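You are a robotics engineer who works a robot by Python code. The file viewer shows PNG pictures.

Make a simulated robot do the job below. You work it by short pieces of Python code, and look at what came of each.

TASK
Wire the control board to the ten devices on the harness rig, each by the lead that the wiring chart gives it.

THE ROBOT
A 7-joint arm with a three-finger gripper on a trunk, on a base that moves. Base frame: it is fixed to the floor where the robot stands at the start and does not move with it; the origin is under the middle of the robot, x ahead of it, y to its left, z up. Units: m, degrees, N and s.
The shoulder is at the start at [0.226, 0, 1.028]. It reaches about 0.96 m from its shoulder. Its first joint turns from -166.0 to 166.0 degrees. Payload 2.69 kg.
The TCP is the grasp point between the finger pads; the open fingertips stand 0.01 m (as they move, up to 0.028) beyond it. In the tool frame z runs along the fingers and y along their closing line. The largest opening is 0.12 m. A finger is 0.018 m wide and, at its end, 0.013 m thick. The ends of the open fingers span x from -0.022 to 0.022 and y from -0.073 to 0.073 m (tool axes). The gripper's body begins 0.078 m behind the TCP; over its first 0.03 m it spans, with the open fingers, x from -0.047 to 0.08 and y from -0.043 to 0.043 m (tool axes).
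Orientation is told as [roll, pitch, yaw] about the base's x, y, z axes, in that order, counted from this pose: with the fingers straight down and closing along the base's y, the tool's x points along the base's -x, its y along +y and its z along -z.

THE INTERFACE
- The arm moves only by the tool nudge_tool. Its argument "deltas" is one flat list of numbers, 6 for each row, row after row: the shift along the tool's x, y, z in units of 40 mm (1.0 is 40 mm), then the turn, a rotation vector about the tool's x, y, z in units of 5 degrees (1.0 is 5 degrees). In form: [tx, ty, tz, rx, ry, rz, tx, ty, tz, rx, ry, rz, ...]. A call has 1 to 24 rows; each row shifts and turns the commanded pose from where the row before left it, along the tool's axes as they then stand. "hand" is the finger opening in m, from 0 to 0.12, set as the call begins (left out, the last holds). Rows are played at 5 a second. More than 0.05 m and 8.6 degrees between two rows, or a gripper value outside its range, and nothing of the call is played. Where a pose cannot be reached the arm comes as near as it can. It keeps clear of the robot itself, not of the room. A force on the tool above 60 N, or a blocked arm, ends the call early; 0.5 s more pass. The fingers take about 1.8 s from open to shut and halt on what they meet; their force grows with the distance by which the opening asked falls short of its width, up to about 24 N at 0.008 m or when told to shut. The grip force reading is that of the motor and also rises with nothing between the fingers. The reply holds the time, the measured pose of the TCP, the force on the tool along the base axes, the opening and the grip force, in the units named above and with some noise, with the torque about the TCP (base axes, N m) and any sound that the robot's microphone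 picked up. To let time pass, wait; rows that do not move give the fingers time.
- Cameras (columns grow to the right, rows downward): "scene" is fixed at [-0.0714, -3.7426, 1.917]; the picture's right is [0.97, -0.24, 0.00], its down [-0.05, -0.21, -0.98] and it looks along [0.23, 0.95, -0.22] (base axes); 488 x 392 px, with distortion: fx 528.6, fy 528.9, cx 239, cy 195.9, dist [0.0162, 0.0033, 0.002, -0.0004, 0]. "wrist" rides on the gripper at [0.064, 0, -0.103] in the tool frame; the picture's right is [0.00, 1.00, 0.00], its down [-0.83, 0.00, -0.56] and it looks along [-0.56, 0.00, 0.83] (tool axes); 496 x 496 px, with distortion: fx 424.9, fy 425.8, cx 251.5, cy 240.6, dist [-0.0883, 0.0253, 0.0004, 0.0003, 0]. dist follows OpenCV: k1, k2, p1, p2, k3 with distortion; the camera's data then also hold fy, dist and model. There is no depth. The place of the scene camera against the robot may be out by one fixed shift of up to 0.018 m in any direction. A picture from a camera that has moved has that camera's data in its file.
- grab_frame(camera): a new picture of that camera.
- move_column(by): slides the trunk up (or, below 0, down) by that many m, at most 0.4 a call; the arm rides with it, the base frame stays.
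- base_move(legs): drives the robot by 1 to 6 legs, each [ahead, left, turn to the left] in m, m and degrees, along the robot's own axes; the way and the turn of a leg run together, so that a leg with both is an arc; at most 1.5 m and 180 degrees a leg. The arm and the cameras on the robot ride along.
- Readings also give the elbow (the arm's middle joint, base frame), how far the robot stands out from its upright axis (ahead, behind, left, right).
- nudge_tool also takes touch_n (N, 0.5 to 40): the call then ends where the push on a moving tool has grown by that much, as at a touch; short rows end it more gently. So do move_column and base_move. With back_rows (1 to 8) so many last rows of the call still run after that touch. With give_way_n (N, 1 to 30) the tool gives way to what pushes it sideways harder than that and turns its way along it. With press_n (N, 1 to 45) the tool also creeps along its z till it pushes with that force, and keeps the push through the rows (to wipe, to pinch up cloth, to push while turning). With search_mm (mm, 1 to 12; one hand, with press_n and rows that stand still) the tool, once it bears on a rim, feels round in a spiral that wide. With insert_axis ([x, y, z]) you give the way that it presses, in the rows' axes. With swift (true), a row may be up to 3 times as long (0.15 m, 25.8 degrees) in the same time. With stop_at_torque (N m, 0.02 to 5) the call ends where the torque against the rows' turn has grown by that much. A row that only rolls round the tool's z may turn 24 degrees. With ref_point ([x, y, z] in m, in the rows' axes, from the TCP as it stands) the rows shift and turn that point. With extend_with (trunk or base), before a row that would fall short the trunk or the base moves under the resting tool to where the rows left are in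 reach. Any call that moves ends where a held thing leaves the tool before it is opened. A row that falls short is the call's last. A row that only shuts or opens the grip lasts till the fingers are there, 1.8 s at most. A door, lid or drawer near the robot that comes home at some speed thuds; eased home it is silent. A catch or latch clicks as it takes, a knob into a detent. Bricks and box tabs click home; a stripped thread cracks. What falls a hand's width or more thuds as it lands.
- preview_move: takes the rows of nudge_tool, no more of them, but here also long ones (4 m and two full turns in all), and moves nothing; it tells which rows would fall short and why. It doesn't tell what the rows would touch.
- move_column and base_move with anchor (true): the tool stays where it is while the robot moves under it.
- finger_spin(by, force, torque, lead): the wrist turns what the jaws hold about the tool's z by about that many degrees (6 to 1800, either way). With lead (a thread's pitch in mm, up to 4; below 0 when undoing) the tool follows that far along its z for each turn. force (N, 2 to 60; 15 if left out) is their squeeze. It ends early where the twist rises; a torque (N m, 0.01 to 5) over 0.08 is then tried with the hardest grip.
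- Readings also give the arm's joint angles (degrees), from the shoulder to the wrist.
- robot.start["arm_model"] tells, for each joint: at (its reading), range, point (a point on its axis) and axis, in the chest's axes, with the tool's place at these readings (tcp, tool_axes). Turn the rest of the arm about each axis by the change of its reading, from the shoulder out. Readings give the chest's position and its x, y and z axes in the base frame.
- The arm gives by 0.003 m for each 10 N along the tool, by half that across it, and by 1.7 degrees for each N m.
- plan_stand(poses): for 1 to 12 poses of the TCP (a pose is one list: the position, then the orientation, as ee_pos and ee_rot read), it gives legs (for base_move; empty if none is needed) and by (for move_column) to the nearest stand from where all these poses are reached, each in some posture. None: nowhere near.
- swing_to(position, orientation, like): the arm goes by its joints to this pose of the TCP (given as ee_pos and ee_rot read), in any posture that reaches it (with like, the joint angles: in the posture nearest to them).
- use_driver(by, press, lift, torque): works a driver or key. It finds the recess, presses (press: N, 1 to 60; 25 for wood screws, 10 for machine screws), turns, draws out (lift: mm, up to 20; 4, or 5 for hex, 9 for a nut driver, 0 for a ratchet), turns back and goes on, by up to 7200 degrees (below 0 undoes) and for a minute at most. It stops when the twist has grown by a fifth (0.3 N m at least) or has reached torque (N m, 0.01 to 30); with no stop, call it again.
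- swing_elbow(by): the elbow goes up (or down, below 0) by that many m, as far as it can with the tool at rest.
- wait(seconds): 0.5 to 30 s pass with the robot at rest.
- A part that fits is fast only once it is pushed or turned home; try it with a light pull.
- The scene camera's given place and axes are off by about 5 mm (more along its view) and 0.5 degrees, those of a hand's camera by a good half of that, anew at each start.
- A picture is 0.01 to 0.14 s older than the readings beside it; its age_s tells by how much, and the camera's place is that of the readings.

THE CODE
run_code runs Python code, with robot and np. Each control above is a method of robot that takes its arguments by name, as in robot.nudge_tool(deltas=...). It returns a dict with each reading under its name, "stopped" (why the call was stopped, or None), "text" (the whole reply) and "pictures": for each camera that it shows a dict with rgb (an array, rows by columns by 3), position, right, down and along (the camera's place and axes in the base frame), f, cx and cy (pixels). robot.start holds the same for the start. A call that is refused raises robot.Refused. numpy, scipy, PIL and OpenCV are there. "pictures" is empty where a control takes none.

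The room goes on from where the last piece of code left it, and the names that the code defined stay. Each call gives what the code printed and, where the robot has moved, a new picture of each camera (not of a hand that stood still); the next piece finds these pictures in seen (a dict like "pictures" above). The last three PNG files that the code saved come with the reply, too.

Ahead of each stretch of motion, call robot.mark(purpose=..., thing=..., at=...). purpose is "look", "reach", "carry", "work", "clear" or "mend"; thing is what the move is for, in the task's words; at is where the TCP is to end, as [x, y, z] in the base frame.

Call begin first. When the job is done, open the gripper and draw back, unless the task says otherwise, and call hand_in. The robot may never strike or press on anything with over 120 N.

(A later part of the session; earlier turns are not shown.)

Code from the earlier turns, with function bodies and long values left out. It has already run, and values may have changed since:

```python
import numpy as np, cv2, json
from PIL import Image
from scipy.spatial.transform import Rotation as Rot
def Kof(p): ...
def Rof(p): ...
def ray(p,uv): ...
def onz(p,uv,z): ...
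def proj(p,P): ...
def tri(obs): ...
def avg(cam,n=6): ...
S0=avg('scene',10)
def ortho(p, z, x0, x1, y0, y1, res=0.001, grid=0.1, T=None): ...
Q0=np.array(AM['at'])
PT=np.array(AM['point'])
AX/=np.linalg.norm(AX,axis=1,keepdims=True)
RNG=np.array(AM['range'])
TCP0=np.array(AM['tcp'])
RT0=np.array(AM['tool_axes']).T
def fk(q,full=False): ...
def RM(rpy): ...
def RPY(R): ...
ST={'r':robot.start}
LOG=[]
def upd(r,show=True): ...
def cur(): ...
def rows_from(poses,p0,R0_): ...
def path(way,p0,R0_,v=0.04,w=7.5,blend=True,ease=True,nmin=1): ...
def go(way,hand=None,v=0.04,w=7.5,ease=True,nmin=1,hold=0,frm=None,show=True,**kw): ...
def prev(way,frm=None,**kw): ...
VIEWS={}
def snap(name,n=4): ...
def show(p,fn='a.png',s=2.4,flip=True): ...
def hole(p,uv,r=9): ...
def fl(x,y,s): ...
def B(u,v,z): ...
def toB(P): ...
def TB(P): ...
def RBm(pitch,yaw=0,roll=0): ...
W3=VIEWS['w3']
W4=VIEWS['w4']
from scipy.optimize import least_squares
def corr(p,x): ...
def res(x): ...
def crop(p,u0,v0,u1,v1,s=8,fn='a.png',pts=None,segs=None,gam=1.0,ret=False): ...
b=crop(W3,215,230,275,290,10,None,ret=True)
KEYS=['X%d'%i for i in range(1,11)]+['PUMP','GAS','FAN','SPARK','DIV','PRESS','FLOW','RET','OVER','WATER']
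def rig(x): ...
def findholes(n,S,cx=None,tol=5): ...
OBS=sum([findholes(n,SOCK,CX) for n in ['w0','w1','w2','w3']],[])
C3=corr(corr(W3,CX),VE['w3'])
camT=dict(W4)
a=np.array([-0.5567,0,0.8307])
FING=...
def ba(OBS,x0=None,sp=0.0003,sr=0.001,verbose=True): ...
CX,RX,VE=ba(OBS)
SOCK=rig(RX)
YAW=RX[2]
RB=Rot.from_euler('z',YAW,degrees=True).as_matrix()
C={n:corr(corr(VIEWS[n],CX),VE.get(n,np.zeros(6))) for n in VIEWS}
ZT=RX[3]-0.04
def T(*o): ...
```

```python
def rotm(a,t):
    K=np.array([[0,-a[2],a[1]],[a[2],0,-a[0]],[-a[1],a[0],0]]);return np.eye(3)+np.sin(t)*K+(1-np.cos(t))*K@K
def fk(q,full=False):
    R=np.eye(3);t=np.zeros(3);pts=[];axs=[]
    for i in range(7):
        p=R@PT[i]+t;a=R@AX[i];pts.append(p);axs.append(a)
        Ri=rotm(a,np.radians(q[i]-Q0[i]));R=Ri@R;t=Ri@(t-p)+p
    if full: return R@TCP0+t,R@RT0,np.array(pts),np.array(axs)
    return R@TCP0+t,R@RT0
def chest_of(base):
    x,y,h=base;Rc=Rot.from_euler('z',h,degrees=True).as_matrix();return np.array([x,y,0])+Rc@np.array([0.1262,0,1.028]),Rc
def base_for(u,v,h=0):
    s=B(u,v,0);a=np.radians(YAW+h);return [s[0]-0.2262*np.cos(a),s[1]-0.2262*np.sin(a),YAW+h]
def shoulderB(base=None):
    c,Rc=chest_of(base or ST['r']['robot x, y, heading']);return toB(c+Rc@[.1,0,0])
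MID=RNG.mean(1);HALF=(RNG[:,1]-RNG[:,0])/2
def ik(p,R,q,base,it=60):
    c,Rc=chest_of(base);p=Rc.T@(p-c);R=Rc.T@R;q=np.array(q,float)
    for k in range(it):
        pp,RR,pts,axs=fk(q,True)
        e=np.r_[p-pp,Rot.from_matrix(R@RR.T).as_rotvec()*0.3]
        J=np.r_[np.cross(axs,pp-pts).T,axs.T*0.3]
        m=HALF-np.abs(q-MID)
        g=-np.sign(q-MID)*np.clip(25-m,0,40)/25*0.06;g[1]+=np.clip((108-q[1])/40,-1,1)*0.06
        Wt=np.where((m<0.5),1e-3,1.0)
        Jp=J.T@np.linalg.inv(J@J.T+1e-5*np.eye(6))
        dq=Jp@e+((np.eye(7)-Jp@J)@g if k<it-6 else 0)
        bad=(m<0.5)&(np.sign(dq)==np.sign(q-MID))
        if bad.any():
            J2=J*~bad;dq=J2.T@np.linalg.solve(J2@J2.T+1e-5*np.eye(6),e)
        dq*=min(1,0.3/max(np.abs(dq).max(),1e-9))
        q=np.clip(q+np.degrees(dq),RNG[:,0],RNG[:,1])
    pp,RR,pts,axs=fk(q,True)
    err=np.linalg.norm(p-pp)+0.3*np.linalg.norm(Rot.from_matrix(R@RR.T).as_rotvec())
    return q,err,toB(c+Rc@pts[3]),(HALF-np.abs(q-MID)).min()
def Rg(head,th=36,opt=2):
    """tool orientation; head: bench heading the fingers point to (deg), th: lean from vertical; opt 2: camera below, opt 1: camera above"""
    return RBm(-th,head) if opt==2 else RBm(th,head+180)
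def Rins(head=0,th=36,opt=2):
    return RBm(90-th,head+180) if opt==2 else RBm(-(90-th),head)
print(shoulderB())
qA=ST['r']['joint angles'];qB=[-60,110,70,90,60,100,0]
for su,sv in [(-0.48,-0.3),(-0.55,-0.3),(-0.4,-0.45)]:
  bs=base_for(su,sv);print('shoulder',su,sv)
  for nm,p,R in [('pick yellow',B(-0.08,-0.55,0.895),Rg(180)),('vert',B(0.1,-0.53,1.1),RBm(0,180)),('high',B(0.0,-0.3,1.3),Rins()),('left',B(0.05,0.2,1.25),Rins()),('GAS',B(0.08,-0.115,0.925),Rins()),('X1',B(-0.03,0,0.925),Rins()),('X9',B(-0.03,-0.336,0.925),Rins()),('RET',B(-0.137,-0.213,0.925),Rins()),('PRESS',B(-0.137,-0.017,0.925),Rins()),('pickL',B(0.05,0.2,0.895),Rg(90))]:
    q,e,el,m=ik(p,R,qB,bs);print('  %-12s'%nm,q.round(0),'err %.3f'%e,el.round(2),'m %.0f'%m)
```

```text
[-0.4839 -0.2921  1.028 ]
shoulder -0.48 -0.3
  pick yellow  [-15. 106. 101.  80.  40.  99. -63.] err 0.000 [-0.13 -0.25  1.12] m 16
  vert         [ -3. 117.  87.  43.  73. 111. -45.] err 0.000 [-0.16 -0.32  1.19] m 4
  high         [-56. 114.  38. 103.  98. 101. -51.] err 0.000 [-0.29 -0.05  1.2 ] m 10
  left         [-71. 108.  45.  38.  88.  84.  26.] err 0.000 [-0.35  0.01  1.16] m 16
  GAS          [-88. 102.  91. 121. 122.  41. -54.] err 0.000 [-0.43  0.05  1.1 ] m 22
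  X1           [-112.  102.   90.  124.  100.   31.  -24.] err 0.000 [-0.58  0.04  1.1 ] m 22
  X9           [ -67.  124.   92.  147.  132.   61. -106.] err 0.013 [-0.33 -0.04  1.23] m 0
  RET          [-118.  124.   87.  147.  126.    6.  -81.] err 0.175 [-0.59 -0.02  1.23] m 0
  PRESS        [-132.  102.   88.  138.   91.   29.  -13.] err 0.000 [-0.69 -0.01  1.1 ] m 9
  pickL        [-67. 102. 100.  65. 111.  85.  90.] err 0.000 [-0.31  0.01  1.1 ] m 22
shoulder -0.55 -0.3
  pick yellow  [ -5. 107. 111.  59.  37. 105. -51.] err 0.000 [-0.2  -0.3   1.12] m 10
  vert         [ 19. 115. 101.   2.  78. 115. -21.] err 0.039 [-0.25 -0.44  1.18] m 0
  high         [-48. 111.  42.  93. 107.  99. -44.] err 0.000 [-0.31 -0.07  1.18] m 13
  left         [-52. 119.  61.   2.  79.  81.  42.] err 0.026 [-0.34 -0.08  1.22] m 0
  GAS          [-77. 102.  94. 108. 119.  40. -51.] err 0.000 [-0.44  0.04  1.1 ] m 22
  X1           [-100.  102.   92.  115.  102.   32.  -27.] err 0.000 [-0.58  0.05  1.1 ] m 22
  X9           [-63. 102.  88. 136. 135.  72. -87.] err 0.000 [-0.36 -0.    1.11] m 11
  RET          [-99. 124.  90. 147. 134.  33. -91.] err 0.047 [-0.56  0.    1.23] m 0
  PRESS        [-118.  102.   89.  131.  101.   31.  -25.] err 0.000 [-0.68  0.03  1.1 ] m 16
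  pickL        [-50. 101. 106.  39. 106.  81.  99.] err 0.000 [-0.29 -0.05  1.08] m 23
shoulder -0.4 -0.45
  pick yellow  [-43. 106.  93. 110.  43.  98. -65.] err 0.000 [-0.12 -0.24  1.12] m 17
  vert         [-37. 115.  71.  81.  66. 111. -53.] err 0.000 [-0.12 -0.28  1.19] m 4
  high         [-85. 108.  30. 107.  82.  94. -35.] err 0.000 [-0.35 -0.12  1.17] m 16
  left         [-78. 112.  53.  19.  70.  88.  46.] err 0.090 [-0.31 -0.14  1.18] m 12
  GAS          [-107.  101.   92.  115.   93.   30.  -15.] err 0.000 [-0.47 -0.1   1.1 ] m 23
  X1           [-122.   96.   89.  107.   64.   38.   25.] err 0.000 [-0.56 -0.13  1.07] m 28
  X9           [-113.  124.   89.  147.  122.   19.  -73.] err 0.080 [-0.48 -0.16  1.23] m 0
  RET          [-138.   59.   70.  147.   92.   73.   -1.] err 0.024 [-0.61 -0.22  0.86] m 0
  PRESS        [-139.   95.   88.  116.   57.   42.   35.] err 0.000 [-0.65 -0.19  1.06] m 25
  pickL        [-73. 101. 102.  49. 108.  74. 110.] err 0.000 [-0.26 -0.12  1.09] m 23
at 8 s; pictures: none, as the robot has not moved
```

```python
r=ST['r'];print(r['pictures'].keys())
for rr in [robot.start,r]:
  if 'wrist' in rr['pictures']:
    p=rr['pictures']['wrist'];R=RM(rr['ee_rot']);print(R.T@(p['position']-rr['ee_pos']),R.T@p['right'],R.T@p['along'],p['position'])
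from scipy import ndimage as ni
DIM=dict(L=0.024,W=0.016,H=0.012,nL=0.010,nW=0.011,nH=0.007)
# plug frame: origin = centre of the body's front face, x toward the nose, y width, z thickness
def plugboxes(D=None):
    D=D or DIM
    return [(np.array([-D['L'],-D['W']/2,-D['H']/2]),np.array([0,D['W']/2,D['H']/2])),(np.array([0,-D['nW']/2,-D['nH']/2]),np.array([D['nL'],D['nW']/2,D['nH']/2]))]
def hitbox(o,P,lo,hi,eps=2e-4):
    d=P-o;d=np.where(np.abs(d)<1e-12,1e-12,d);t0=(lo+eps-o)/d;t1=(hi-eps-o)/d
    tn=np.minimum(t0,t1).max(1);tf=np.maximum(t0,t1).min(1)
    return (tn<tf)&(tn<1)&(tf>0)
def edge_samples(cam,p,R,D=None,occ=(),step=0.001,sock=False):
    o=R.T@(cam['position']-p);bx=plugboxes(D) if not sock else SOCKBOX;S=[]
    for bi,(lo,hi) in enumerate(bx):
        for ax in range(3):
            a,b=[i for i in range(3) if i!=ax]
            for sa in(0,1):
                for sb in(0,1):
                    fa=(o[a]-hi[a]) if sa else (lo[a]-o[a]);fb=(o[b]-hi[b]) if sb else (lo[b]-o[b])
                    if fa<=0 and fb<=0:continue
                    if bi==1 and a==0 and sa==0 and not sock:continue
                    n=max(2,int((hi[ax]-lo[ax]-0.002)/step))
                    for t in np.linspace(0.0012/(hi[ax]-lo[ax]),1-0.0012/(hi[ax]-lo[ax]),n):
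                        f=np.zeros(3);f[ax]=t;f[a]=sa;f[b]=sb
                        S.append((bi,ax,*f,1.0 if (fa>0)!=(fb>0) else 0.0))
    S=np.array(S);P=samp_pts(S,bx);keep=np.ones(len(S),bool)
    for lo,hi in bx: keep&=~hitbox(o,P,lo,hi)
    L=(D or DIM)['L']
    if not sock:
        keep&=~hitbox(o,P,np.array([-L-0.0065,-.0045,-.0045]),np.array([-L,.0045,.0045]))
        keep&=~hitbox(o,P,np.array([-L-0.03,-.004,-.004]),np.array([-L,.004,.004]))
    Pw=p+P@R.T
    for (pp,RR,lo,hi) in occ: keep&=~hitbox(RR.T@(cam['position']-pp),(Pw-pp)@RR,lo,hi)
    return S[keep]
def samp_pts(S,bx):
    lo=np.array([b[0] for b in bx])[S[:,0].astype(int)];hi=np.array([b[1] for b in bx])[S[:,0].astype(int)]
    return lo+S[:,2:5]*(hi-lo)
def find_edges(cam,S,p,R,D,rng):
    P=samp_pts(S,plugboxes(D));uv=proj(cam,p+P@R.T);uv2=proj(cam,p+(P+np.eye(3)[S[:,1].astype(int)]*1e-4)@R.T)
    t=uv2-uv;t/=np.linalg.norm(t,axis=1,keepdims=True);n=np.c_[-t[:,1],t[:,0]]
    ss=np.arange(-rng-1,rng+1.01,0.25);im=cam['rgb'].astype(np.float32);prof=0
    for k in(-.8,0,.8):
        Q=uv[:,None]+n[:,None]*ss[None,:,None]+t[:,None]*k
        prof=prof+cv2.remap(im,Q[...,0].astype(np.float32),Q[...,1].astype(np.float32),cv2.INTER_CUBIC)/3
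    g=np.linalg.norm(ni.gaussian_filter1d(prof,2,axis=1,order=1),axis=2)*4
    pk=(g[:,1:-1]>=g[:,:-2])&(g[:,1:-1]>g[:,2:])
    sc=np.sqrt(g[:,1:-1])*pk*np.exp(-.5*(ss[1:-1]/(rng*.7))**2)
    i=sc.argmax(1)+1;k=np.arange(len(i));a,b,c=g[k,i-1],g[k,i],g[k,i+1]
    off=ss[i]+0.25*0.5*(a-c)/np.minimum(a-2*b+c,-1e-6)
    w=np.clip((b-3)/12,0,1)*(sc.max(1)>0)*np.where(S[:,5]>0,1,.6)*((uv>2)&(uv<493)).all(1)
    return uv+n*np.clip(off,-rng-1,rng+1)[:,None],n,w
def fitplug(cams,p,R,sig,occs=None,fitdim=False,rngs=(5,3,2,1.5,1.5),D=None,prior=None,verbose=True):
    """sig: prior sd of shift (3) and turn (3, rad) in plug axes about (p,R)"""
    D=dict(D or DIM);ks=list(D) if fitdim is True else list(fitdim or []);D0=dict(D);x=np.zeros(6+len(ks));sig=np.r_[sig,[0.002]*len(ks)]
    occs=occs or [()]*len(cams)
    def un(x):
        DD=dict(D0);DD.update({k:D0[k]+x[6+i] for i,k in enumerate(ks)})
        Rn=R@Rot.from_rotvec(x[3:6]).as_matrix();c=np.array([-.012,0,0])
        return p+R@(x[:3]+c)-Rn@c,Rn,DD
    for rng in rngs:
        pp,RR,DD=un(x);E=[]
        for cam,occ in zip(cams,occs):
            S=edge_samples(cam,pp,RR,DD,occ);E.append((cam,S)+find_edges(cam,S,pp,RR,DD,rng))
        def res(x):
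            pp,RR,DD=un(x);out=[]
            for cam,S,q,n,w in E:
                e=((proj(cam,pp+samp_pts(S,plugboxes(DD))@RR.T)-q)*n).sum(1);c=max(0.5,rng*.3)
                out.append(w*np.sign(e)*c*np.sqrt(np.log1p((e/c)**2))/0.7)
            ex=prior(pp,RR) if prior else []
            return np.r_[np.concatenate(out),x/sig,ex]
        so=least_squares(res,x,x_scale=np.r_[[1e-3]*3,[.05]*3,[1e-3]*len(ks)],diff_step=None,max_nfev=30);x=so.x
    pp,RR,DD=un(x);ne=sum(len(e[1]) for e in E)
    sd=np.sqrt(np.diag(np.linalg.inv(so.jac.T@so.jac)))
    if verbose: print('fit n',ne,'rms %.2f'%(np.sqrt(np.mean(so.fun[:ne]**2))*.7),'d',(x[:3]*1e3).round(2),np.degrees(x[3:6]).round(1),'sd',(sd[:3]*1e3).round(2),np.degrees(sd[3:6]).round(1),{k:round(DD[k]*1e3,2) for k in ks})
    return pp,RR,DD
def overlay(cam,p,R,D=None,occ=(),fn='a.png',half=None,extra=None,s=None,gam=1.0):
    S=edge_samples(cam,p,R,D,occ,0.0007);uv=proj(cam,p+samp_pts(S,plugboxes(D))@R.T);c=(uv.min(0)+uv.max(0))/2
    half=half or int(max(np.ptp(uv,axis=0))*.5+22);s=s or max(2,int(300/half))
    a=crop(cam,c[0]-half,c[1]-half,c[0]+half,c[1]+half,s,None,ret=True,gam=gam);b=a.copy();u0,v0=int(c[0]-half),int(c[1]-half)
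    for q in uv: cv2.circle(b,(int(round((q[0]-u0+.5)*s-.5)),int(round((q[1]-v0+.5)*s-.5))),1,(0,255,255),-1)
    if extra is not None:
        for q in proj(cam,extra): cv2.circle(b,(int(round((q[0]-u0+.5)*s-.5)),int(round((q[1]-v0+.5)*s-.5))),1,(255,0,255),-1)
    im=np.hstack([a,b])
    if fn: Image.fromarray(im).save(fn)
    return im
def Rflat(head): return RB@Rot.from_euler('z',head,degrees=True).as_matrix()
ZT=0.860
def ontable(pp,RR): return [(pp[2]-ZT-DIM['H']/2)/0.0003]
ims=[]
for nm,cs,u,v,h in [('red',['w4','w0'],-0.0695,-0.490,187),('white',['w4'],-0.072,-0.606,180),('blue',['w3'],0.208,-0.357,0+90),('orange',['w4'],0.305,-0.666,-90),('grey',['w4'],0.252,-0.692,-90)]:
    cams=[C[c] for c in cs]
    pp,RR,DD=fitplug(cams,B(u,v,ZT+.006),Rflat(h),[.004,.004,.003,.003,.003,.1],fitdim=True,prior=ontable if len(cs)==1 else None);print(nm,toB(pp))
    ims.append(cv2.resize(overlay(cams[0],pp,RR,DD,fn=None),(600,300)))
Image.fromarray(np.vstack([np.hstack(ims[:2]),np.hstack(ims[2:4])])).save('a.png')
```

```text
dict_keys([])
[ 0.064  -0.0004 -0.1028] [0.0035 1.     0.0004] [-0.5558  0.0016  0.8313] [0.4282 0.3397 1.2065]
fit n 330 rms 0.27 d [-0.54  0.34 -1.08] [-0.   0.   1.3] sd [0.17 0.08 0.12] [0.2 0.2 0.4] {'L': np.float64(22.58), 'W': np.float64(15.0), 'H': np.float64(12.53), 'nL': np.float64(10.38), 'nW': np.float64(10.4), 'nH': np.float64(6.62)}
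red [-0.0689 -0.4905  0.8649]
fit n 126 rms 0.20 d [-1.23 -0.34  0.  ] [-0.   0.   1.5] sd [0.27 0.09 0.3 ] [0.2 0.2 0.5] {'L': np.float64(22.59), 'W': np.float64(15.57), 'H': np.float64(11.45), 'nL': np.float64(10.0), 'nW': np.float64(10.67), 'nH': np.float64(6.96)}
white [-0.0708 -0.606   0.866 ]
fit n 169 rms 0.29 d [ 1.77 -4.51  0.03] [ 0.  0. -1.] sd [0.29 0.4  0.3 ] [0.2 0.2 0.8] {'L': np.float64(23.52), 'W': np.float64(15.95), 'H': np.float64(13.52), 'nL': np.float64(9.22), 'nW': np.float64(11.16), 'nH': np.float64(6.0)}
blue [ 0.2127 -0.3552  0.866 ]
fit n 152 rms 0.09 d [-1.9  -2.36 -0.02] [ 0. -0. -0.] sd [0.2  0.38 0.3 ] [0.2 0.2 0.9] {'L': np.float64(23.2), 'W': np.float64(16.37), 'H': np.float64(12.09), 'nL': np.float64(9.94), 'nW': np.float64(10.99), 'nH': np.float64(5.96)}
orange [ 0.3026 -0.6641  0.866 ]
fit n 146 rms 0.14 d [-2.79 -1.76 -0.01] [ 0.   0.  -4.7] sd [0.23 0.37 0.3 ] [0.2 0.2 0.9] {'L': np.float64(22.87), 'W': np.float64(15.68), 'H': np.float64(11.16), 'nL': np.float64(9.72), 'nW': np.float64(11.39), 'nH': np.float64(5.77)}
grey [ 0.2493 -0.6892  0.866 ]
at 8 s; pictures: a.png
```

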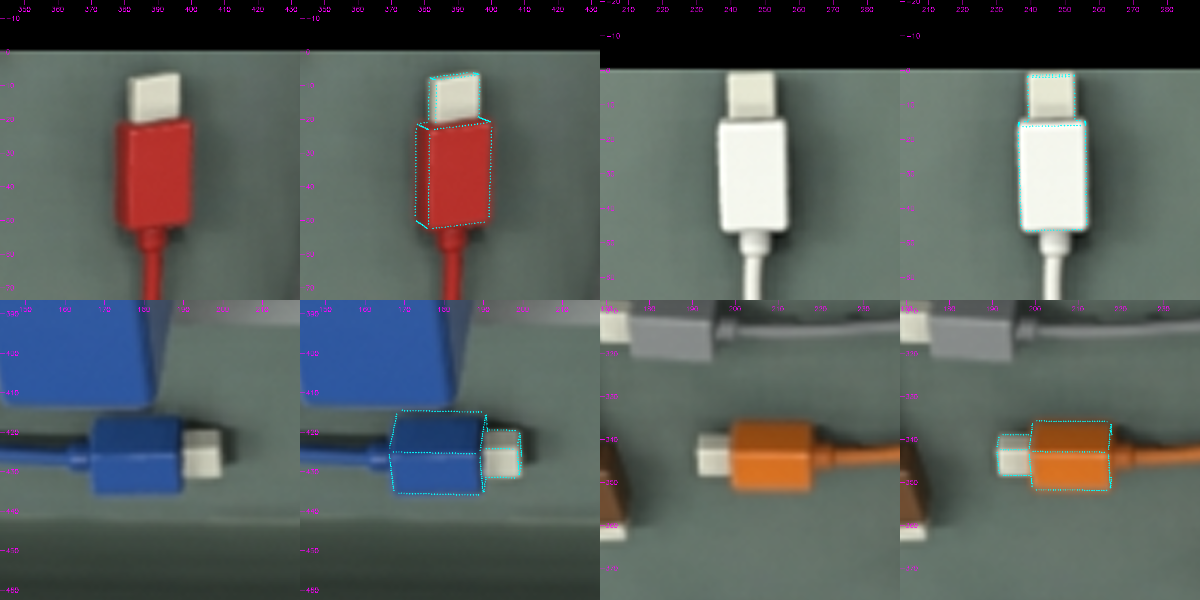

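```python
TH=36
ZTIP=0.027
def Rgrasp(Rp,th=None):
    t=np.radians(TH if th is None else th)
    return Rp@np.array([[-np.cos(t),0,-np.sin(t)],[0,1,0],[np.sin(t),0,-np.cos(t)]]).T
def grasp_pose(pp,Rp,ac=0.008,clr=0.0003,th=None,H=0.012):
    t=np.radians(TH if th is None else th);Rt=Rgrasp(Rp,th)
    corner=pp+Rp@np.array([-0.024+ac-0.013*np.cos(t),0,-H/2+clr])
    return corner-Rt@np.array([0.022,0,ZTIP]),Rt
pp,Rp=B(-0.104,-0.548,ZT+.006),Rflat(180)
G,Rt=grasp_pose(pp,Rp);print(toB(G),RPY(Rt))
pre=G+[0,0,0.13]
q,e,el,m=ik(pre,Rt,qB,ST['r']['robot x, y, heading']);print(q,e,el,m)
robot.mark(purpose='reach',thing='yellow lead, near plug',at=list(G))
try:
    r=upd(robot.swing_to(position=list(pre),orientation=list(RPY(Rt)),like=list(q)))
except robot.Refused as ex: print('refused',ex)
```

```text
[-0.0794 -0.548   0.8951] [   0.      -36.     -168.4367]
[-12.7218 111.2341  89.7175  70.5109  36.3859 113.1909 -69.012 ] 1.2390771735502365e-15 [-0.1484 -0.2571  1.1585] 1.8090940647099387
t 14.6 p [0.796, 0.0259, 1.024] r [0.4, -36.3, -168.5] F [-0.9, -0.2, 0.2] gap 0.1199 gf 0.0 q [-13.2, 110.8, 89.3, 70.6, 36.6, 113.2, -69.1] stop None []
at 15 s; pictures: scene, wrist
```

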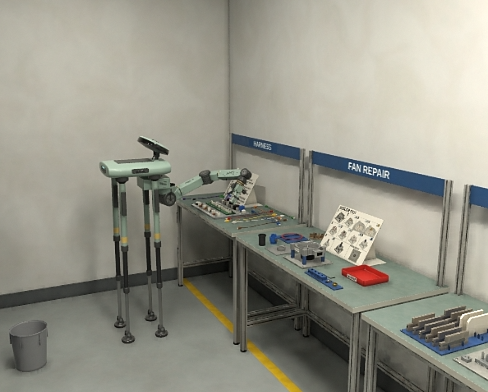

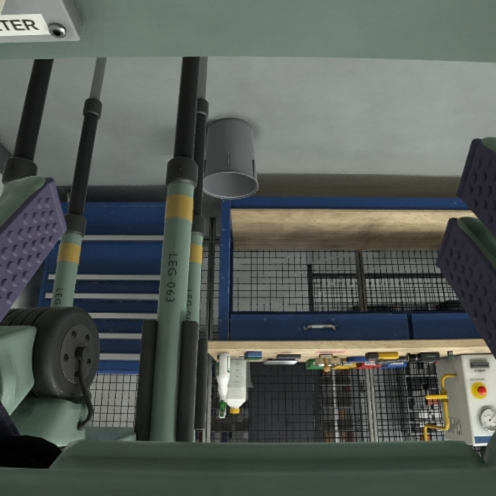

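```python
snap('w5',1)
hov=G+[0,0,0.04]-Rp[:,0]*0.015
go([(hov,Rt)],hand=0.03,v=0.02,hold=3)
p=snap('w6');show(p,flip=False)
print(hov,RPY(Rt))
for n in ['w5','w6']:
    p=VIEWS[n];R=RM(p['ee_rot']);print(n,R.T@(p['position']-p['ee_pos']),R.T@p['right'],R.T@p['along'])
```

```text
t 16.5 p [0.8097, 0.0304, 0.9373] r [0.0, -35.7, -168.2] F [0.0, -0.1, -0.1] gap 0.0299 gf 0.1 q [-13.4, 104.3, 93.8, 72.9, 43.2, 107.5, -65.4] stop None ['mean force: [0.31, 0.05, 0.0]', "joints allow a turn about the tool's z of: [240.0, -120.0]"]
[0.8105 0.0298 0.9351] [   0.      -36.     -168.4367]
w5 [ 0.0655 -0.0011 -0.1046] [0.0066 1.     0.0011] [-0.5537  0.0027  0.8326]
w6 [ 0.0667  0.0004 -0.1045] [0.0016 1.     0.0017] [-0.5568 -0.0005  0.8307]
at 17 s; pictures: scene, wrist, a.png
```

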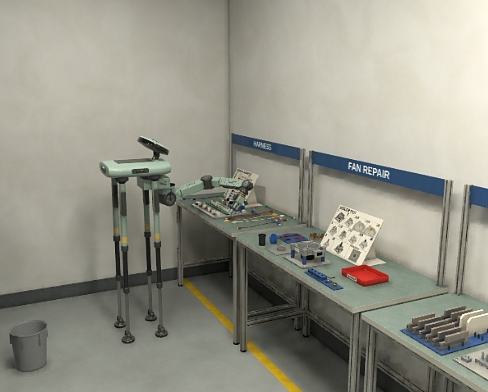

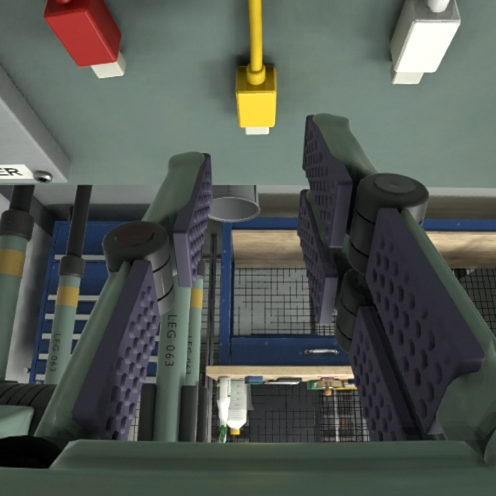

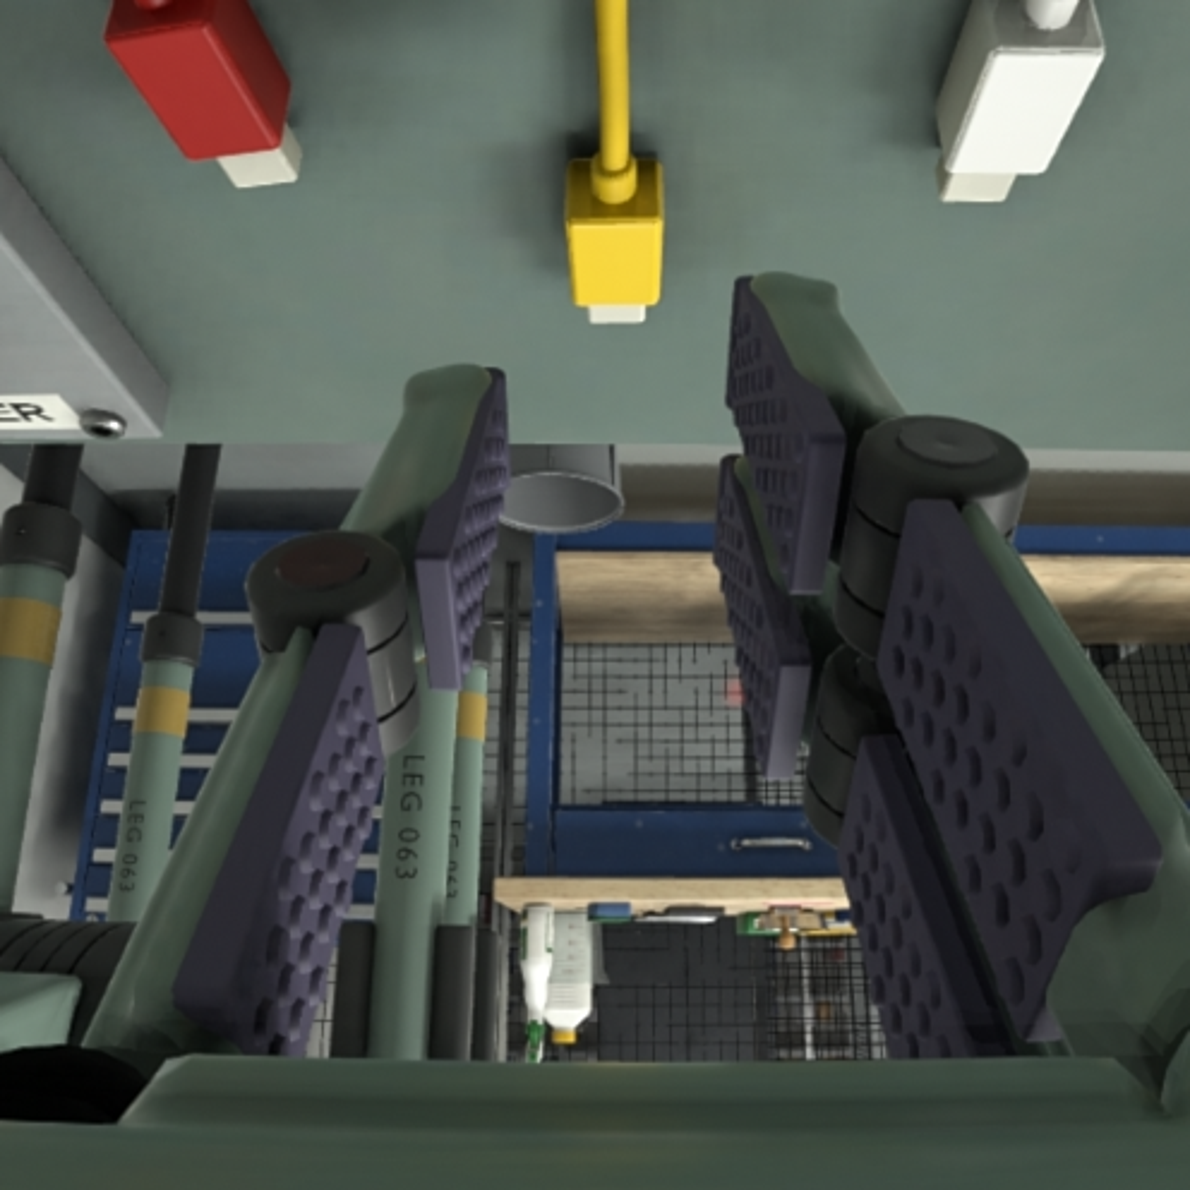

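```python
for i in range(5):
    r=upd(robot.wait(seconds=0.5),False);g=robot.grab_frame(camera='wrist')['pictures']['wrist']
    c,Rc=np.array(r['chest position']),np.array(r['chest axes']).T
    pf,Rf=fk(np.array(r['joint angles']))
    print(r['ee_pos'],r['ee_rot'],r['robot x, y, heading'],'fk',c+Rc@pf,RPY(Rc@Rf).round(2),'cam',g['position'],g['right'],g['along'])
p=snap('w6b');W6=p
a=crop(p,160,140,230,300,6,None,ret=True,gam=.7);b=crop(p,290,105,360,265,6,None,ret=True,gam=.7)
Image.fromarray(np.hstack([a,b])).save('a.png')
cam=corr(p,CX)
ims=[]
for nm,cs,u,v,h in [('red',['w4','w0'],-0.0689,-0.4905,188),('white',['w4'],-0.0708,-0.606,181.5),('yellow',[],-0.104,-0.548,180)]:
    cams=[cam]+[C[c] for c in cs]
    pp,RR,DD=fitplug(cams,B(u,v,ZT+.006),Rflat(h),[.004,.004,.003,.003,.003,.1],fitdim=True,rngs=(8,5,3,2,1.5),prior=ontable if len(cams)==1 else None);print(nm,toB(pp))
    ims.append(cv2.resize(overlay(cams[0],pp,RR,DD,fn=None),(800,400)))
Image.fromarray(np.vstack(ims)).save('b.png')
```

```text
[0.8097, 0.0303, 0.9373] [0.0, -35.6, -168.2] [0.126, 0.1541, 10.8] fk [0.8113 0.0312 0.9369] [  -0.03  -35.69 -168.35] cam [0.9225 0.0536 0.9832] [ 0.2048 -0.9788 -0.0024] [-0.9172 -0.1911 -0.3498]
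[0.8097, 0.0303, 0.9373] [0.0, -35.7, -168.2] [0.126, 0.1541, 10.8] fk [0.8118 0.0314 0.937 ] [  -0.    -35.68 -168.27] cam [0.9225 0.0536 0.9832] [ 0.2049 -0.9788 -0.0024] [-0.9172 -0.1911 -0.3497]
[0.8097, 0.0303, 0.9373] [0.0, -35.7, -168.2] [0.126, 0.1541, 10.8] fk [0.8118 0.0314 0.937 ] [  -0.    -35.68 -168.27] cam [0.9225 0.0536 0.9832] [ 0.2049 -0.9788 -0.0024] [-0.9172 -0.1911 -0.3497]
[0.8097, 0.0303, 0.9373] [0.0, -35.7, -168.2] [0.126, 0.1541, 10.8] fk [0.8118 0.0314 0.937 ] [  -0.    -35.68 -168.27] cam [0.9225 0.0536 0.9832] [ 0.2049 -0.9788 -0.0024] [-0.9172 -0.1911 -0.3497]
[0.8097, 0.0303, 0.9373] [0.0, -35.7, -168.2] [0.126, 0.1541, 10.8] fk [0.8118 0.0314 0.937 ] [  -0.    -35.68 -168.27] cam [0.9225 0.0536 0.9832] [ 0.2049 -0.9788 -0.0024] [-0.9172 -0.1911 -0.3497]
fit n 484 rms 0.36 d [ 0.91 -0.48 -0.41] [ 0.  -0.   0.5] sd [0.1  0.06 0.08] [0.2 0.2 0.3] {'L': np.float64(23.35), 'W': np.float64(14.72), 'H': np.float64(13.19), 'nL': np.float64(10.12), 'nW': np.float64(10.31), 'nH': np.float64(6.79)}
red [-0.0699 -0.4903  0.8656]
fit n 276 rms 0.33 d [ 1.42 -0.36 -0.82] [-0.1 -0.   0.3] sd [0.19 0.08 0.17] [0.2 0.2 0.3] {'L': np.float64(23.67), 'W': np.float64(14.87), 'H': np.float64(13.99), 'nL': np.float64(10.54), 'nW': np.float64(10.57), 'nH': np.float64(6.76)}
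white [-0.0722 -0.6057  0.8652]
fit n 114 rms 0.35 d [ 3.52 -0.1   0.03] [-0.  0.  4.] sd [0.47 0.05 0.3 ] [0.2 0.2 0.3] {'L': np.float64(23.7), 'W': np.float64(15.14), 'H': np.float64(12.75), 'nL': np.float64(9.77), 'nW': np.float64(11.71), 'nH': np.float64(7.21)}
yellow [-0.1075 -0.5487  0.866 ]
at 19 s; pictures: scene, wrist, a.png, b.png
```

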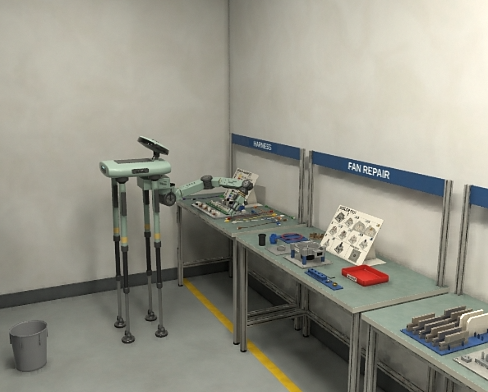

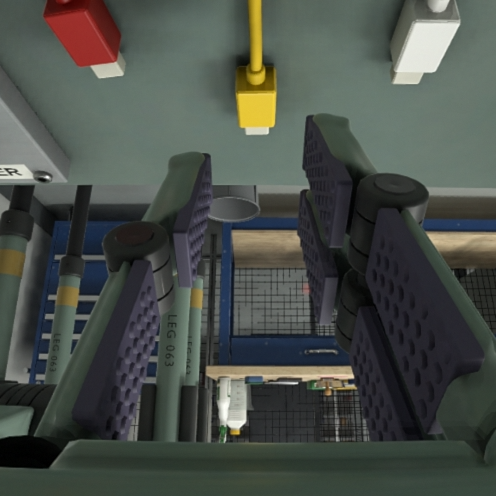

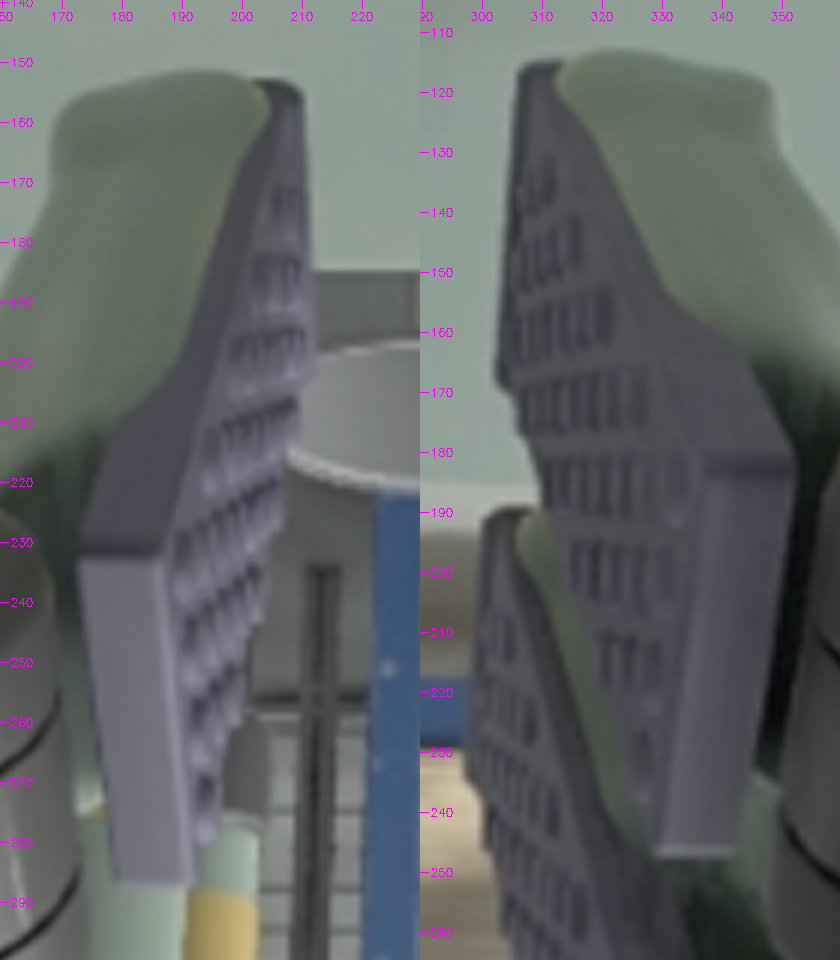

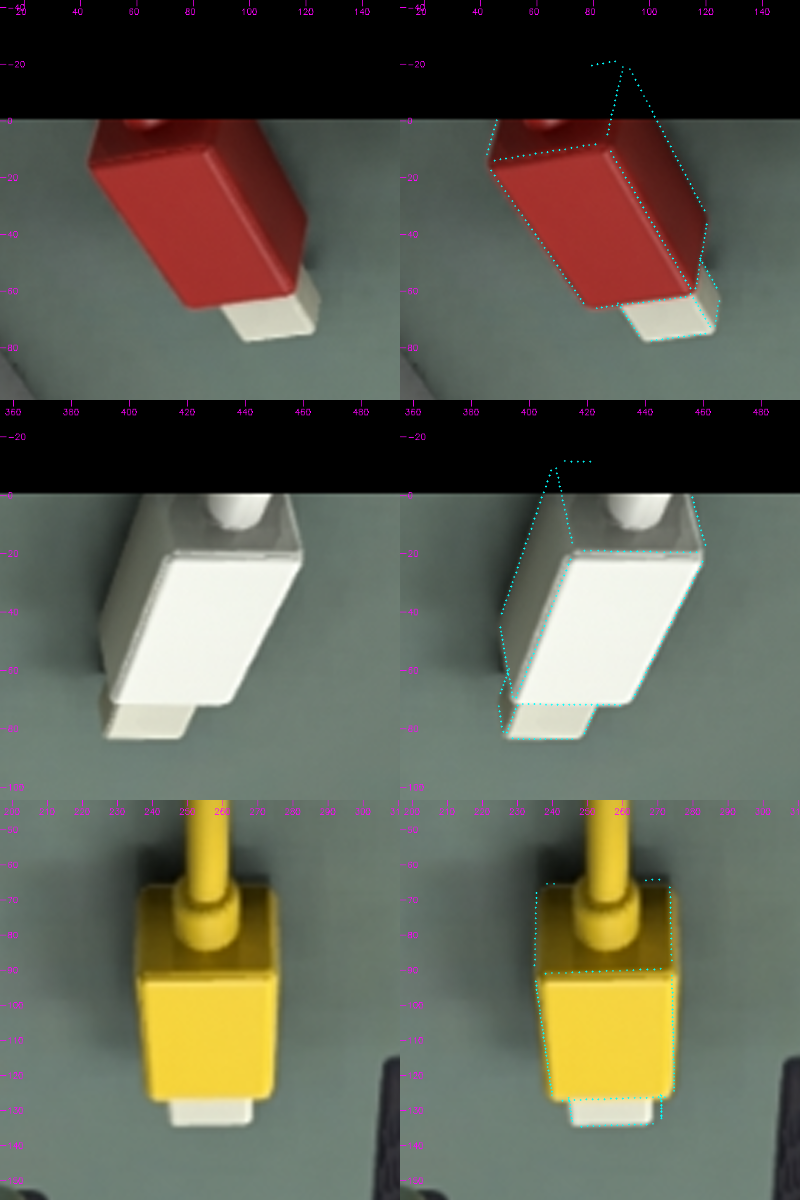

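```python
RAD=[0.001,0.0004]
def edge_samples(cam,p,R,D=None,occ=(),step=0.001):
    o=R.T@(cam['position']-p);bx=plugboxes(D);S=[]
    for bi,(lo,hi) in enumerate(bx):
        for ax in range(3):
            a,b=[i for i in range(3) if i!=ax]
            for sa in(0,1):
                for sb in(0,1):
                    fa=(o[a]-hi[a]) if sa else (lo[a]-o[a]);fb=(o[b]-hi[b]) if sb else (lo[b]-o[b])
                    nn=np.hypot(fa,fb);fa/=nn;fb/=nn
                    if fa<=0 and fb<=0:continue
                    if bi==1 and a==0 and sa==0:continue
                    if fa>0 and fb>0:
                        if min(fa,fb)*(hi-lo)[b if fa<fb else a]<0.0016: continue
                        na=nb=.7071;sil=0
                    else: na,nb=abs(fb),abs(fa);sil=1
                    off=np.zeros(3);off[a]=(2*sa-1)*RAD[bi]*(na-1);off[b]=(2*sb-1)*RAD[bi]*(nb-1)
                    n=max(2,int((hi[ax]-lo[ax]-0.002)/step))
                    for t in np.linspace(0.0014/(hi[ax]-lo[ax]),1-0.0014/(hi[ax]-lo[ax]),n):
                        f=np.zeros(3);f[ax]=t;f[a]=sa;f[b]=sb
                        S.append((bi,ax,*f,sil,*off))
    S=np.array(S);P=samp_pts(S,bx);keep=np.ones(len(S),bool)
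    keep&=~(hitbox(o,P,*bx[0],eps=-1e-4)&(S[:,0]==1));keep&=~(hitbox(o,P,*bx[1])&(S[:,0]==0))
    L=(D or DIM)['L']
    keep&=~hitbox(o,P,np.array([-L-0.0065,-.0045,-.0045]),np.array([-L,.0045,.0045]))
    keep&=~hitbox(o,P,np.array([-L-0.03,-.004,-.004]),np.array([-L,.004,.004]))
    Pw=p+P@R.T
    for (pp,RR,lo,hi) in occ: keep&=~hitbox(RR.T@(cam['position']-pp),(Pw-pp)@RR,lo,hi)
    return S[keep]
def samp_pts(S,bx):
    lo=np.array([b[0] for b in bx])[S[:,0].astype(int)];hi=np.array([b[1] for b in bx])[S[:,0].astype(int)]
    return lo+S[:,2:5]*(hi-lo)+S[:,6:9]
DIM.update(H=0.0135,W=0.0155)
cam=corr(W6,CX);ims=[]
def ontable(pp,RR): return [(pp[2]-ZT-DIM['H']/2)/0.0003]
for nm,cs,u,v,h in [('red',['w4','w0'],-0.0699,-0.4903,188.5),('white',['w4'],-0.0722,-0.6057,181.8),('yellow',[],-0.1075,-0.5487,182)]:
    cams=[cam]+[C[c] for c in cs]
    pp,RR,DD=fitplug(cams,B(u,v,0.866),Rflat(h),[.004,.004,.003,.003,.003,.1],fitdim=True,rngs=(4,3,2,1.5),prior=ontable if len(cams)==1 else None);print(nm,toB(pp),pp[2]-DD['H']/2)
    ims.append(cv2.resize(overlay(cams[0],pp,RR,DD,fn=None),(800,400)))
Image.fromarray(np.vstack(ims)).save('b.png')
cT=corr(camT,CX)
for uv,x in [((210,153),.009),((212.5,204),-.009),((306,115),.022),((302,169),.004),((300,189.5),-.004),((297,235),-.022),((187,232),.009),((192,287),-.009),((337,182),.022),((329,247),.004)]:
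    d=ray(cT,uv)[0];print(uv,cT['position']+d*(x-cT['position'][0])/d[0])
for n,p in VIEWS.items():
    l=[l for l in LOG if np.allclose(l['ee_pos'],p['ee_pos'])];r=l[-1] if l else robot.start
    c,Rc=np.array(r['chest position']),np.array(r['chest axes']).T;pf,Rf=fk(np.array(r['joint angles']));pf=c+Rc@pf;R=Rc@Rf
    print(n,R.T@(p['position']-pf),R.T@p['right'],R.T@p['along'],'ee-fk',(p['ee_pos']-pf)*1e3)
```

```text
fit n 469 rms 0.36 d [ 0.28 -0.05 -0.43] [ 0.  -0.  -0.1] sd [0.1  0.06 0.08] [0.2 0.2 0.3] {'L': np.float64(23.85), 'W': np.float64(15.25), 'H': np.float64(13.75), 'nL': np.float64(10.02), 'nW': np.float64(10.53), 'nH': np.float64(6.89)}
red [-0.0702 -0.4903  0.8656] 0.8587007447817662
fit n 266 rms 0.30 d [ 0.51  0.2  -1.13] [-0.1 -0.   0. ] sd [0.19 0.07 0.17] [0.2 0.2 0.2] {'L': np.float64(24.27), 'W': np.float64(15.23), 'H': np.float64(14.85), 'nL': np.float64(10.56), 'nW': np.float64(10.73), 'nH': np.float64(6.96)}
white [-0.0727 -0.6059  0.8649] 0.8574481417371915
fit n 110 rms 0.27 d [-0.55 -0.14  0.74] [-0.   0.  -0.4] sd [0.46 0.04 0.3 ] [0.2 0.2 0.2] {'L': np.float64(24.11), 'W': np.float64(15.3), 'H': np.float64(13.08), 'nL': np.float64(9.83), 'nW': np.float64(10.55), 'nH': np.float64(6.92)}
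yellow [-0.107  -0.5485  0.8667] 0.8601965886938783
(210, 153) [ 0.009  -0.0151  0.0286]
(212.5, 204) [-0.009  -0.0149  0.0268]
(306, 115) [0.022  0.0152 0.0277]
(302, 169) [0.004  0.0152 0.0273]
(300, 189.5) [-0.004   0.0151  0.0282]
(297, 235) [-0.022   0.0151  0.0273]
(187, 232) [ 0.009  -0.0166 -0.0189]
(192, 287) [-0.009  -0.0169 -0.0173]
(337, 182) [ 0.022   0.0168 -0.019 ]
(329, 247) [ 0.004   0.0172 -0.0177]
w0 [ 0.0628  0.0012 -0.1039] [0.0027 1.     0.001 ] [-0.556   0.0006  0.8311] ee-fk [1.2733 1.4359 1.15  ]
w1 [ 0.0628 -0.0001 -0.1038] [0.0048 1.     0.0009] [-0.5564  0.0019  0.8309] ee-fk [-0.4642  0.1318 -0.5752]
w2 [ 0.064  -0.0009 -0.1032] [0.0046 1.     0.0004] [-0.557   0.0024  0.8306] ee-fk [ 0.2887 -1.0855  0.4599]
w3 [ 0.0613 -0.0008 -0.102 ] [ 0.0041  1.0001 -0.0006] [-0.5561  0.0029  0.8312] ee-fk [ 1.3301 -0.6598 -1.1406]
w4 [ 0.0612 -0.001  -0.1015] [ 0.0039  1.     -0.0005] [-0.5573  0.0026  0.8304] ee-fk [ 0.8267  0.4095 -1.8003]
w5 [ 0.0654  0.0004 -0.1032] [0.0059 1.0001 0.0005] [-0.5557  0.0028  0.8313] ee-fk [-0.6631 -1.7013 -0.7274]
w6 [ 0.0648  0.001  -0.1034] [ 0.0025  1.     -0.0006] [-0.5565  0.002   0.831 ] ee-fk [-1.9219 -1.3798  0.1908]
w6b [ 0.0648  0.0007 -0.1034] [0.0028 1.     0.0009] [-0.557   0.0007  0.8305] ee-fk [-2.109  -1.0897  0.2909]
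at 19 s; pictures: b.png
```

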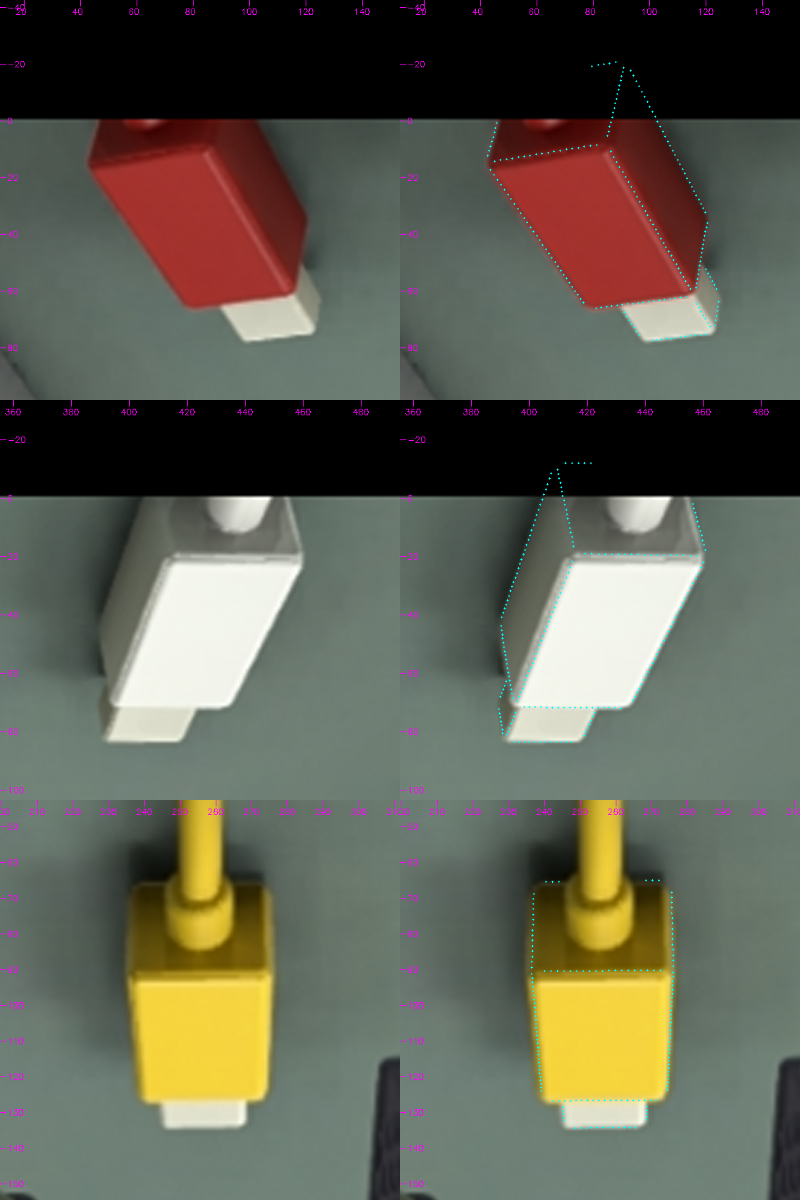

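```python
def mkcam(pos,right,along,like):
    q=dict(like);a=np.array(along,float);a/=np.linalg.norm(a);r=np.array(right,float);r-=a*(a@r);r/=np.linalg.norm(r)
    q['position']=np.array(pos,float);q['right']=r;q['along']=a;q['down']=np.cross(a,r);return q
camT=mkcam([0.0636,0,-0.103],[0.004,1,0.0004],[-0.5565,0.002,0.8309],W4)
CX,RX,VE=ba(OBS,verbose=False);SOCK=rig(RX)
YAW=RX[2];ORG=np.array([RX[0],RX[1],0]);RB=Rot.from_euler('z',YAW,degrees=True).as_matrix()
C={n:corr(corr(VIEWS[n],CX),VE.get(n,np.zeros(6))) for n in VIEWS}
def ortho_R(M):
    U,_,Vt=np.linalg.svd(M);return U@Vt
def tool_of(p):
    R=ortho_R(Rof(p))@Rof(camT).T;return p['position']-R@camT['position'],R
def cur(): return tool_of(robot.grab_frame(camera='wrist')['pictures']['wrist'])
def look(name,n=4):
    p=snap(name,n);c=corr(p,CX);c['tool']=tool_of(p);C[name]=c;return c
DIM.update(L=0.024,W=0.0153,H=0.0133,nL=0.010,nW=0.0105,nH=0.0069);ZT=0.859;ZTIP=0.028;TH=40
def grasp_pose(pp,Rp,ac=0.009,clr=0.0003,th=None,H=None):
    H=H or DIM['H'];t=np.radians(TH if th is None else th);Rt=Rgrasp(Rp,th)
    corner=pp+Rp@np.array([-0.024+ac-0.013*np.cos(t),0,-H/2+clr])
    return corner-Rt@np.array([0.022,0,ZTIP]),Rt
def lowcorner():
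    p,R=cur();return toB(p+R@[0.022,0.015,ZTIP])
cam=look('w6c')
pp,Rp,_=fitplug([cam],B(-0.108,-0.5485,ZT+.0066),Rflat(181.6),[.004,.004,.003,.003,.003,.1],rngs=(4,3,2,1.5),prior=ontable);print(toB(pp))
def headof(Rp): d=RB.T@Rp[:,0];return np.degrees(np.arctan2(d[1],d[0]))
Rp=Rflat(headof(Rp));pp[2]=ZT+DIM['H']/2;print(headof(Rp))
G,Rt=grasp_pose(pp,Rp,clr=0.002)
go([(G+[0,0,0.012],Rt),(G,Rt)],v=0.012,hold=2)
p,R=cur();print('err',RB.T@(p-G)*1e3,RPY(R),RPY(Rt),lowcorner())
r=robot.nudge_tool(deltas=rows_from([(p-[0,0,0.0003*(i+1)],R) for i in range(14)],p,R),touch_n=1.5);upd(r);print(lowcorner())
cam=look('w7');show(cam,flip=False)
```

```text
cam [-0.0021  0.0003  0.0017 -0.0023  0.0028 -0.002 ] sd [0.0002 0.0003 0.0005 0.0009 0.0008 0.0009 0.0003 0.0003 0.0592 0.0006 0.0001 0.0001 0.     0.0001]
rig [ 0.7636  0.5792 11.5208  0.8987  0.108  -0.1079 -0.017  -0.0001  0.01  ] rms px 0.045327007699666355 46 fing [ 0.3  0.2  0.1  0.5  0.3 -0.8 -0.4 -0.7 -0.2  0.6 -0.2  0.4]
fit n 112 rms 0.28 d [-1.09 -0.49  0.19] [-0.  -0.1 -0. ] sd [0.35 0.04 0.26] [0.2 0.2 0.2] {}
[-0.1069 -0.548   0.8658]
-178.416618785506
t 20.7 p [0.7919, 0.028, 0.8968] r [-0.2, -39.7, -167.0] F [-0.4, -0.2, 0.0] gap 0.0299 gf 0.0 q [-14.9, 100.3, 95.6, 76.8, 42.6, 104.5, -67.0] stop None ['mean force: [0.06, -0.41, -0.29]', "joints allow a turn about the tool's z of: [240.0, -120.0]"]
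err [0.1112 1.4955 0.7112] [  -0.2497  -39.7117 -167.0641] [   0.      -40.     -166.8958] [-0.0814 -0.5607  0.8617]
t 22.6 p [0.7924, 0.0273, 0.8961] r [-0.2, -39.6, -167.0] F [-0.1, -0.3, -0.1] gap 0.0299 gf 0.0 q [-14.9, 100.3, 95.6, 77.0, 42.7, 104.3, -67.1] stop stopped in row 7: the force on the tool changed by as much as was asked; the commanded pose now lies on the row's line, as far along as the tool got ["joints allow a turn about the tool's z of: [250.0, -120.0]", "stopped in row 7: the force on the tool changed by as much as was asked; the commanded pose now lies on the row's line, as far along as the tool got"]
[-0.0812 -0.5606  0.8601]
at 23 s; pictures: scene, wrist, a.png
```

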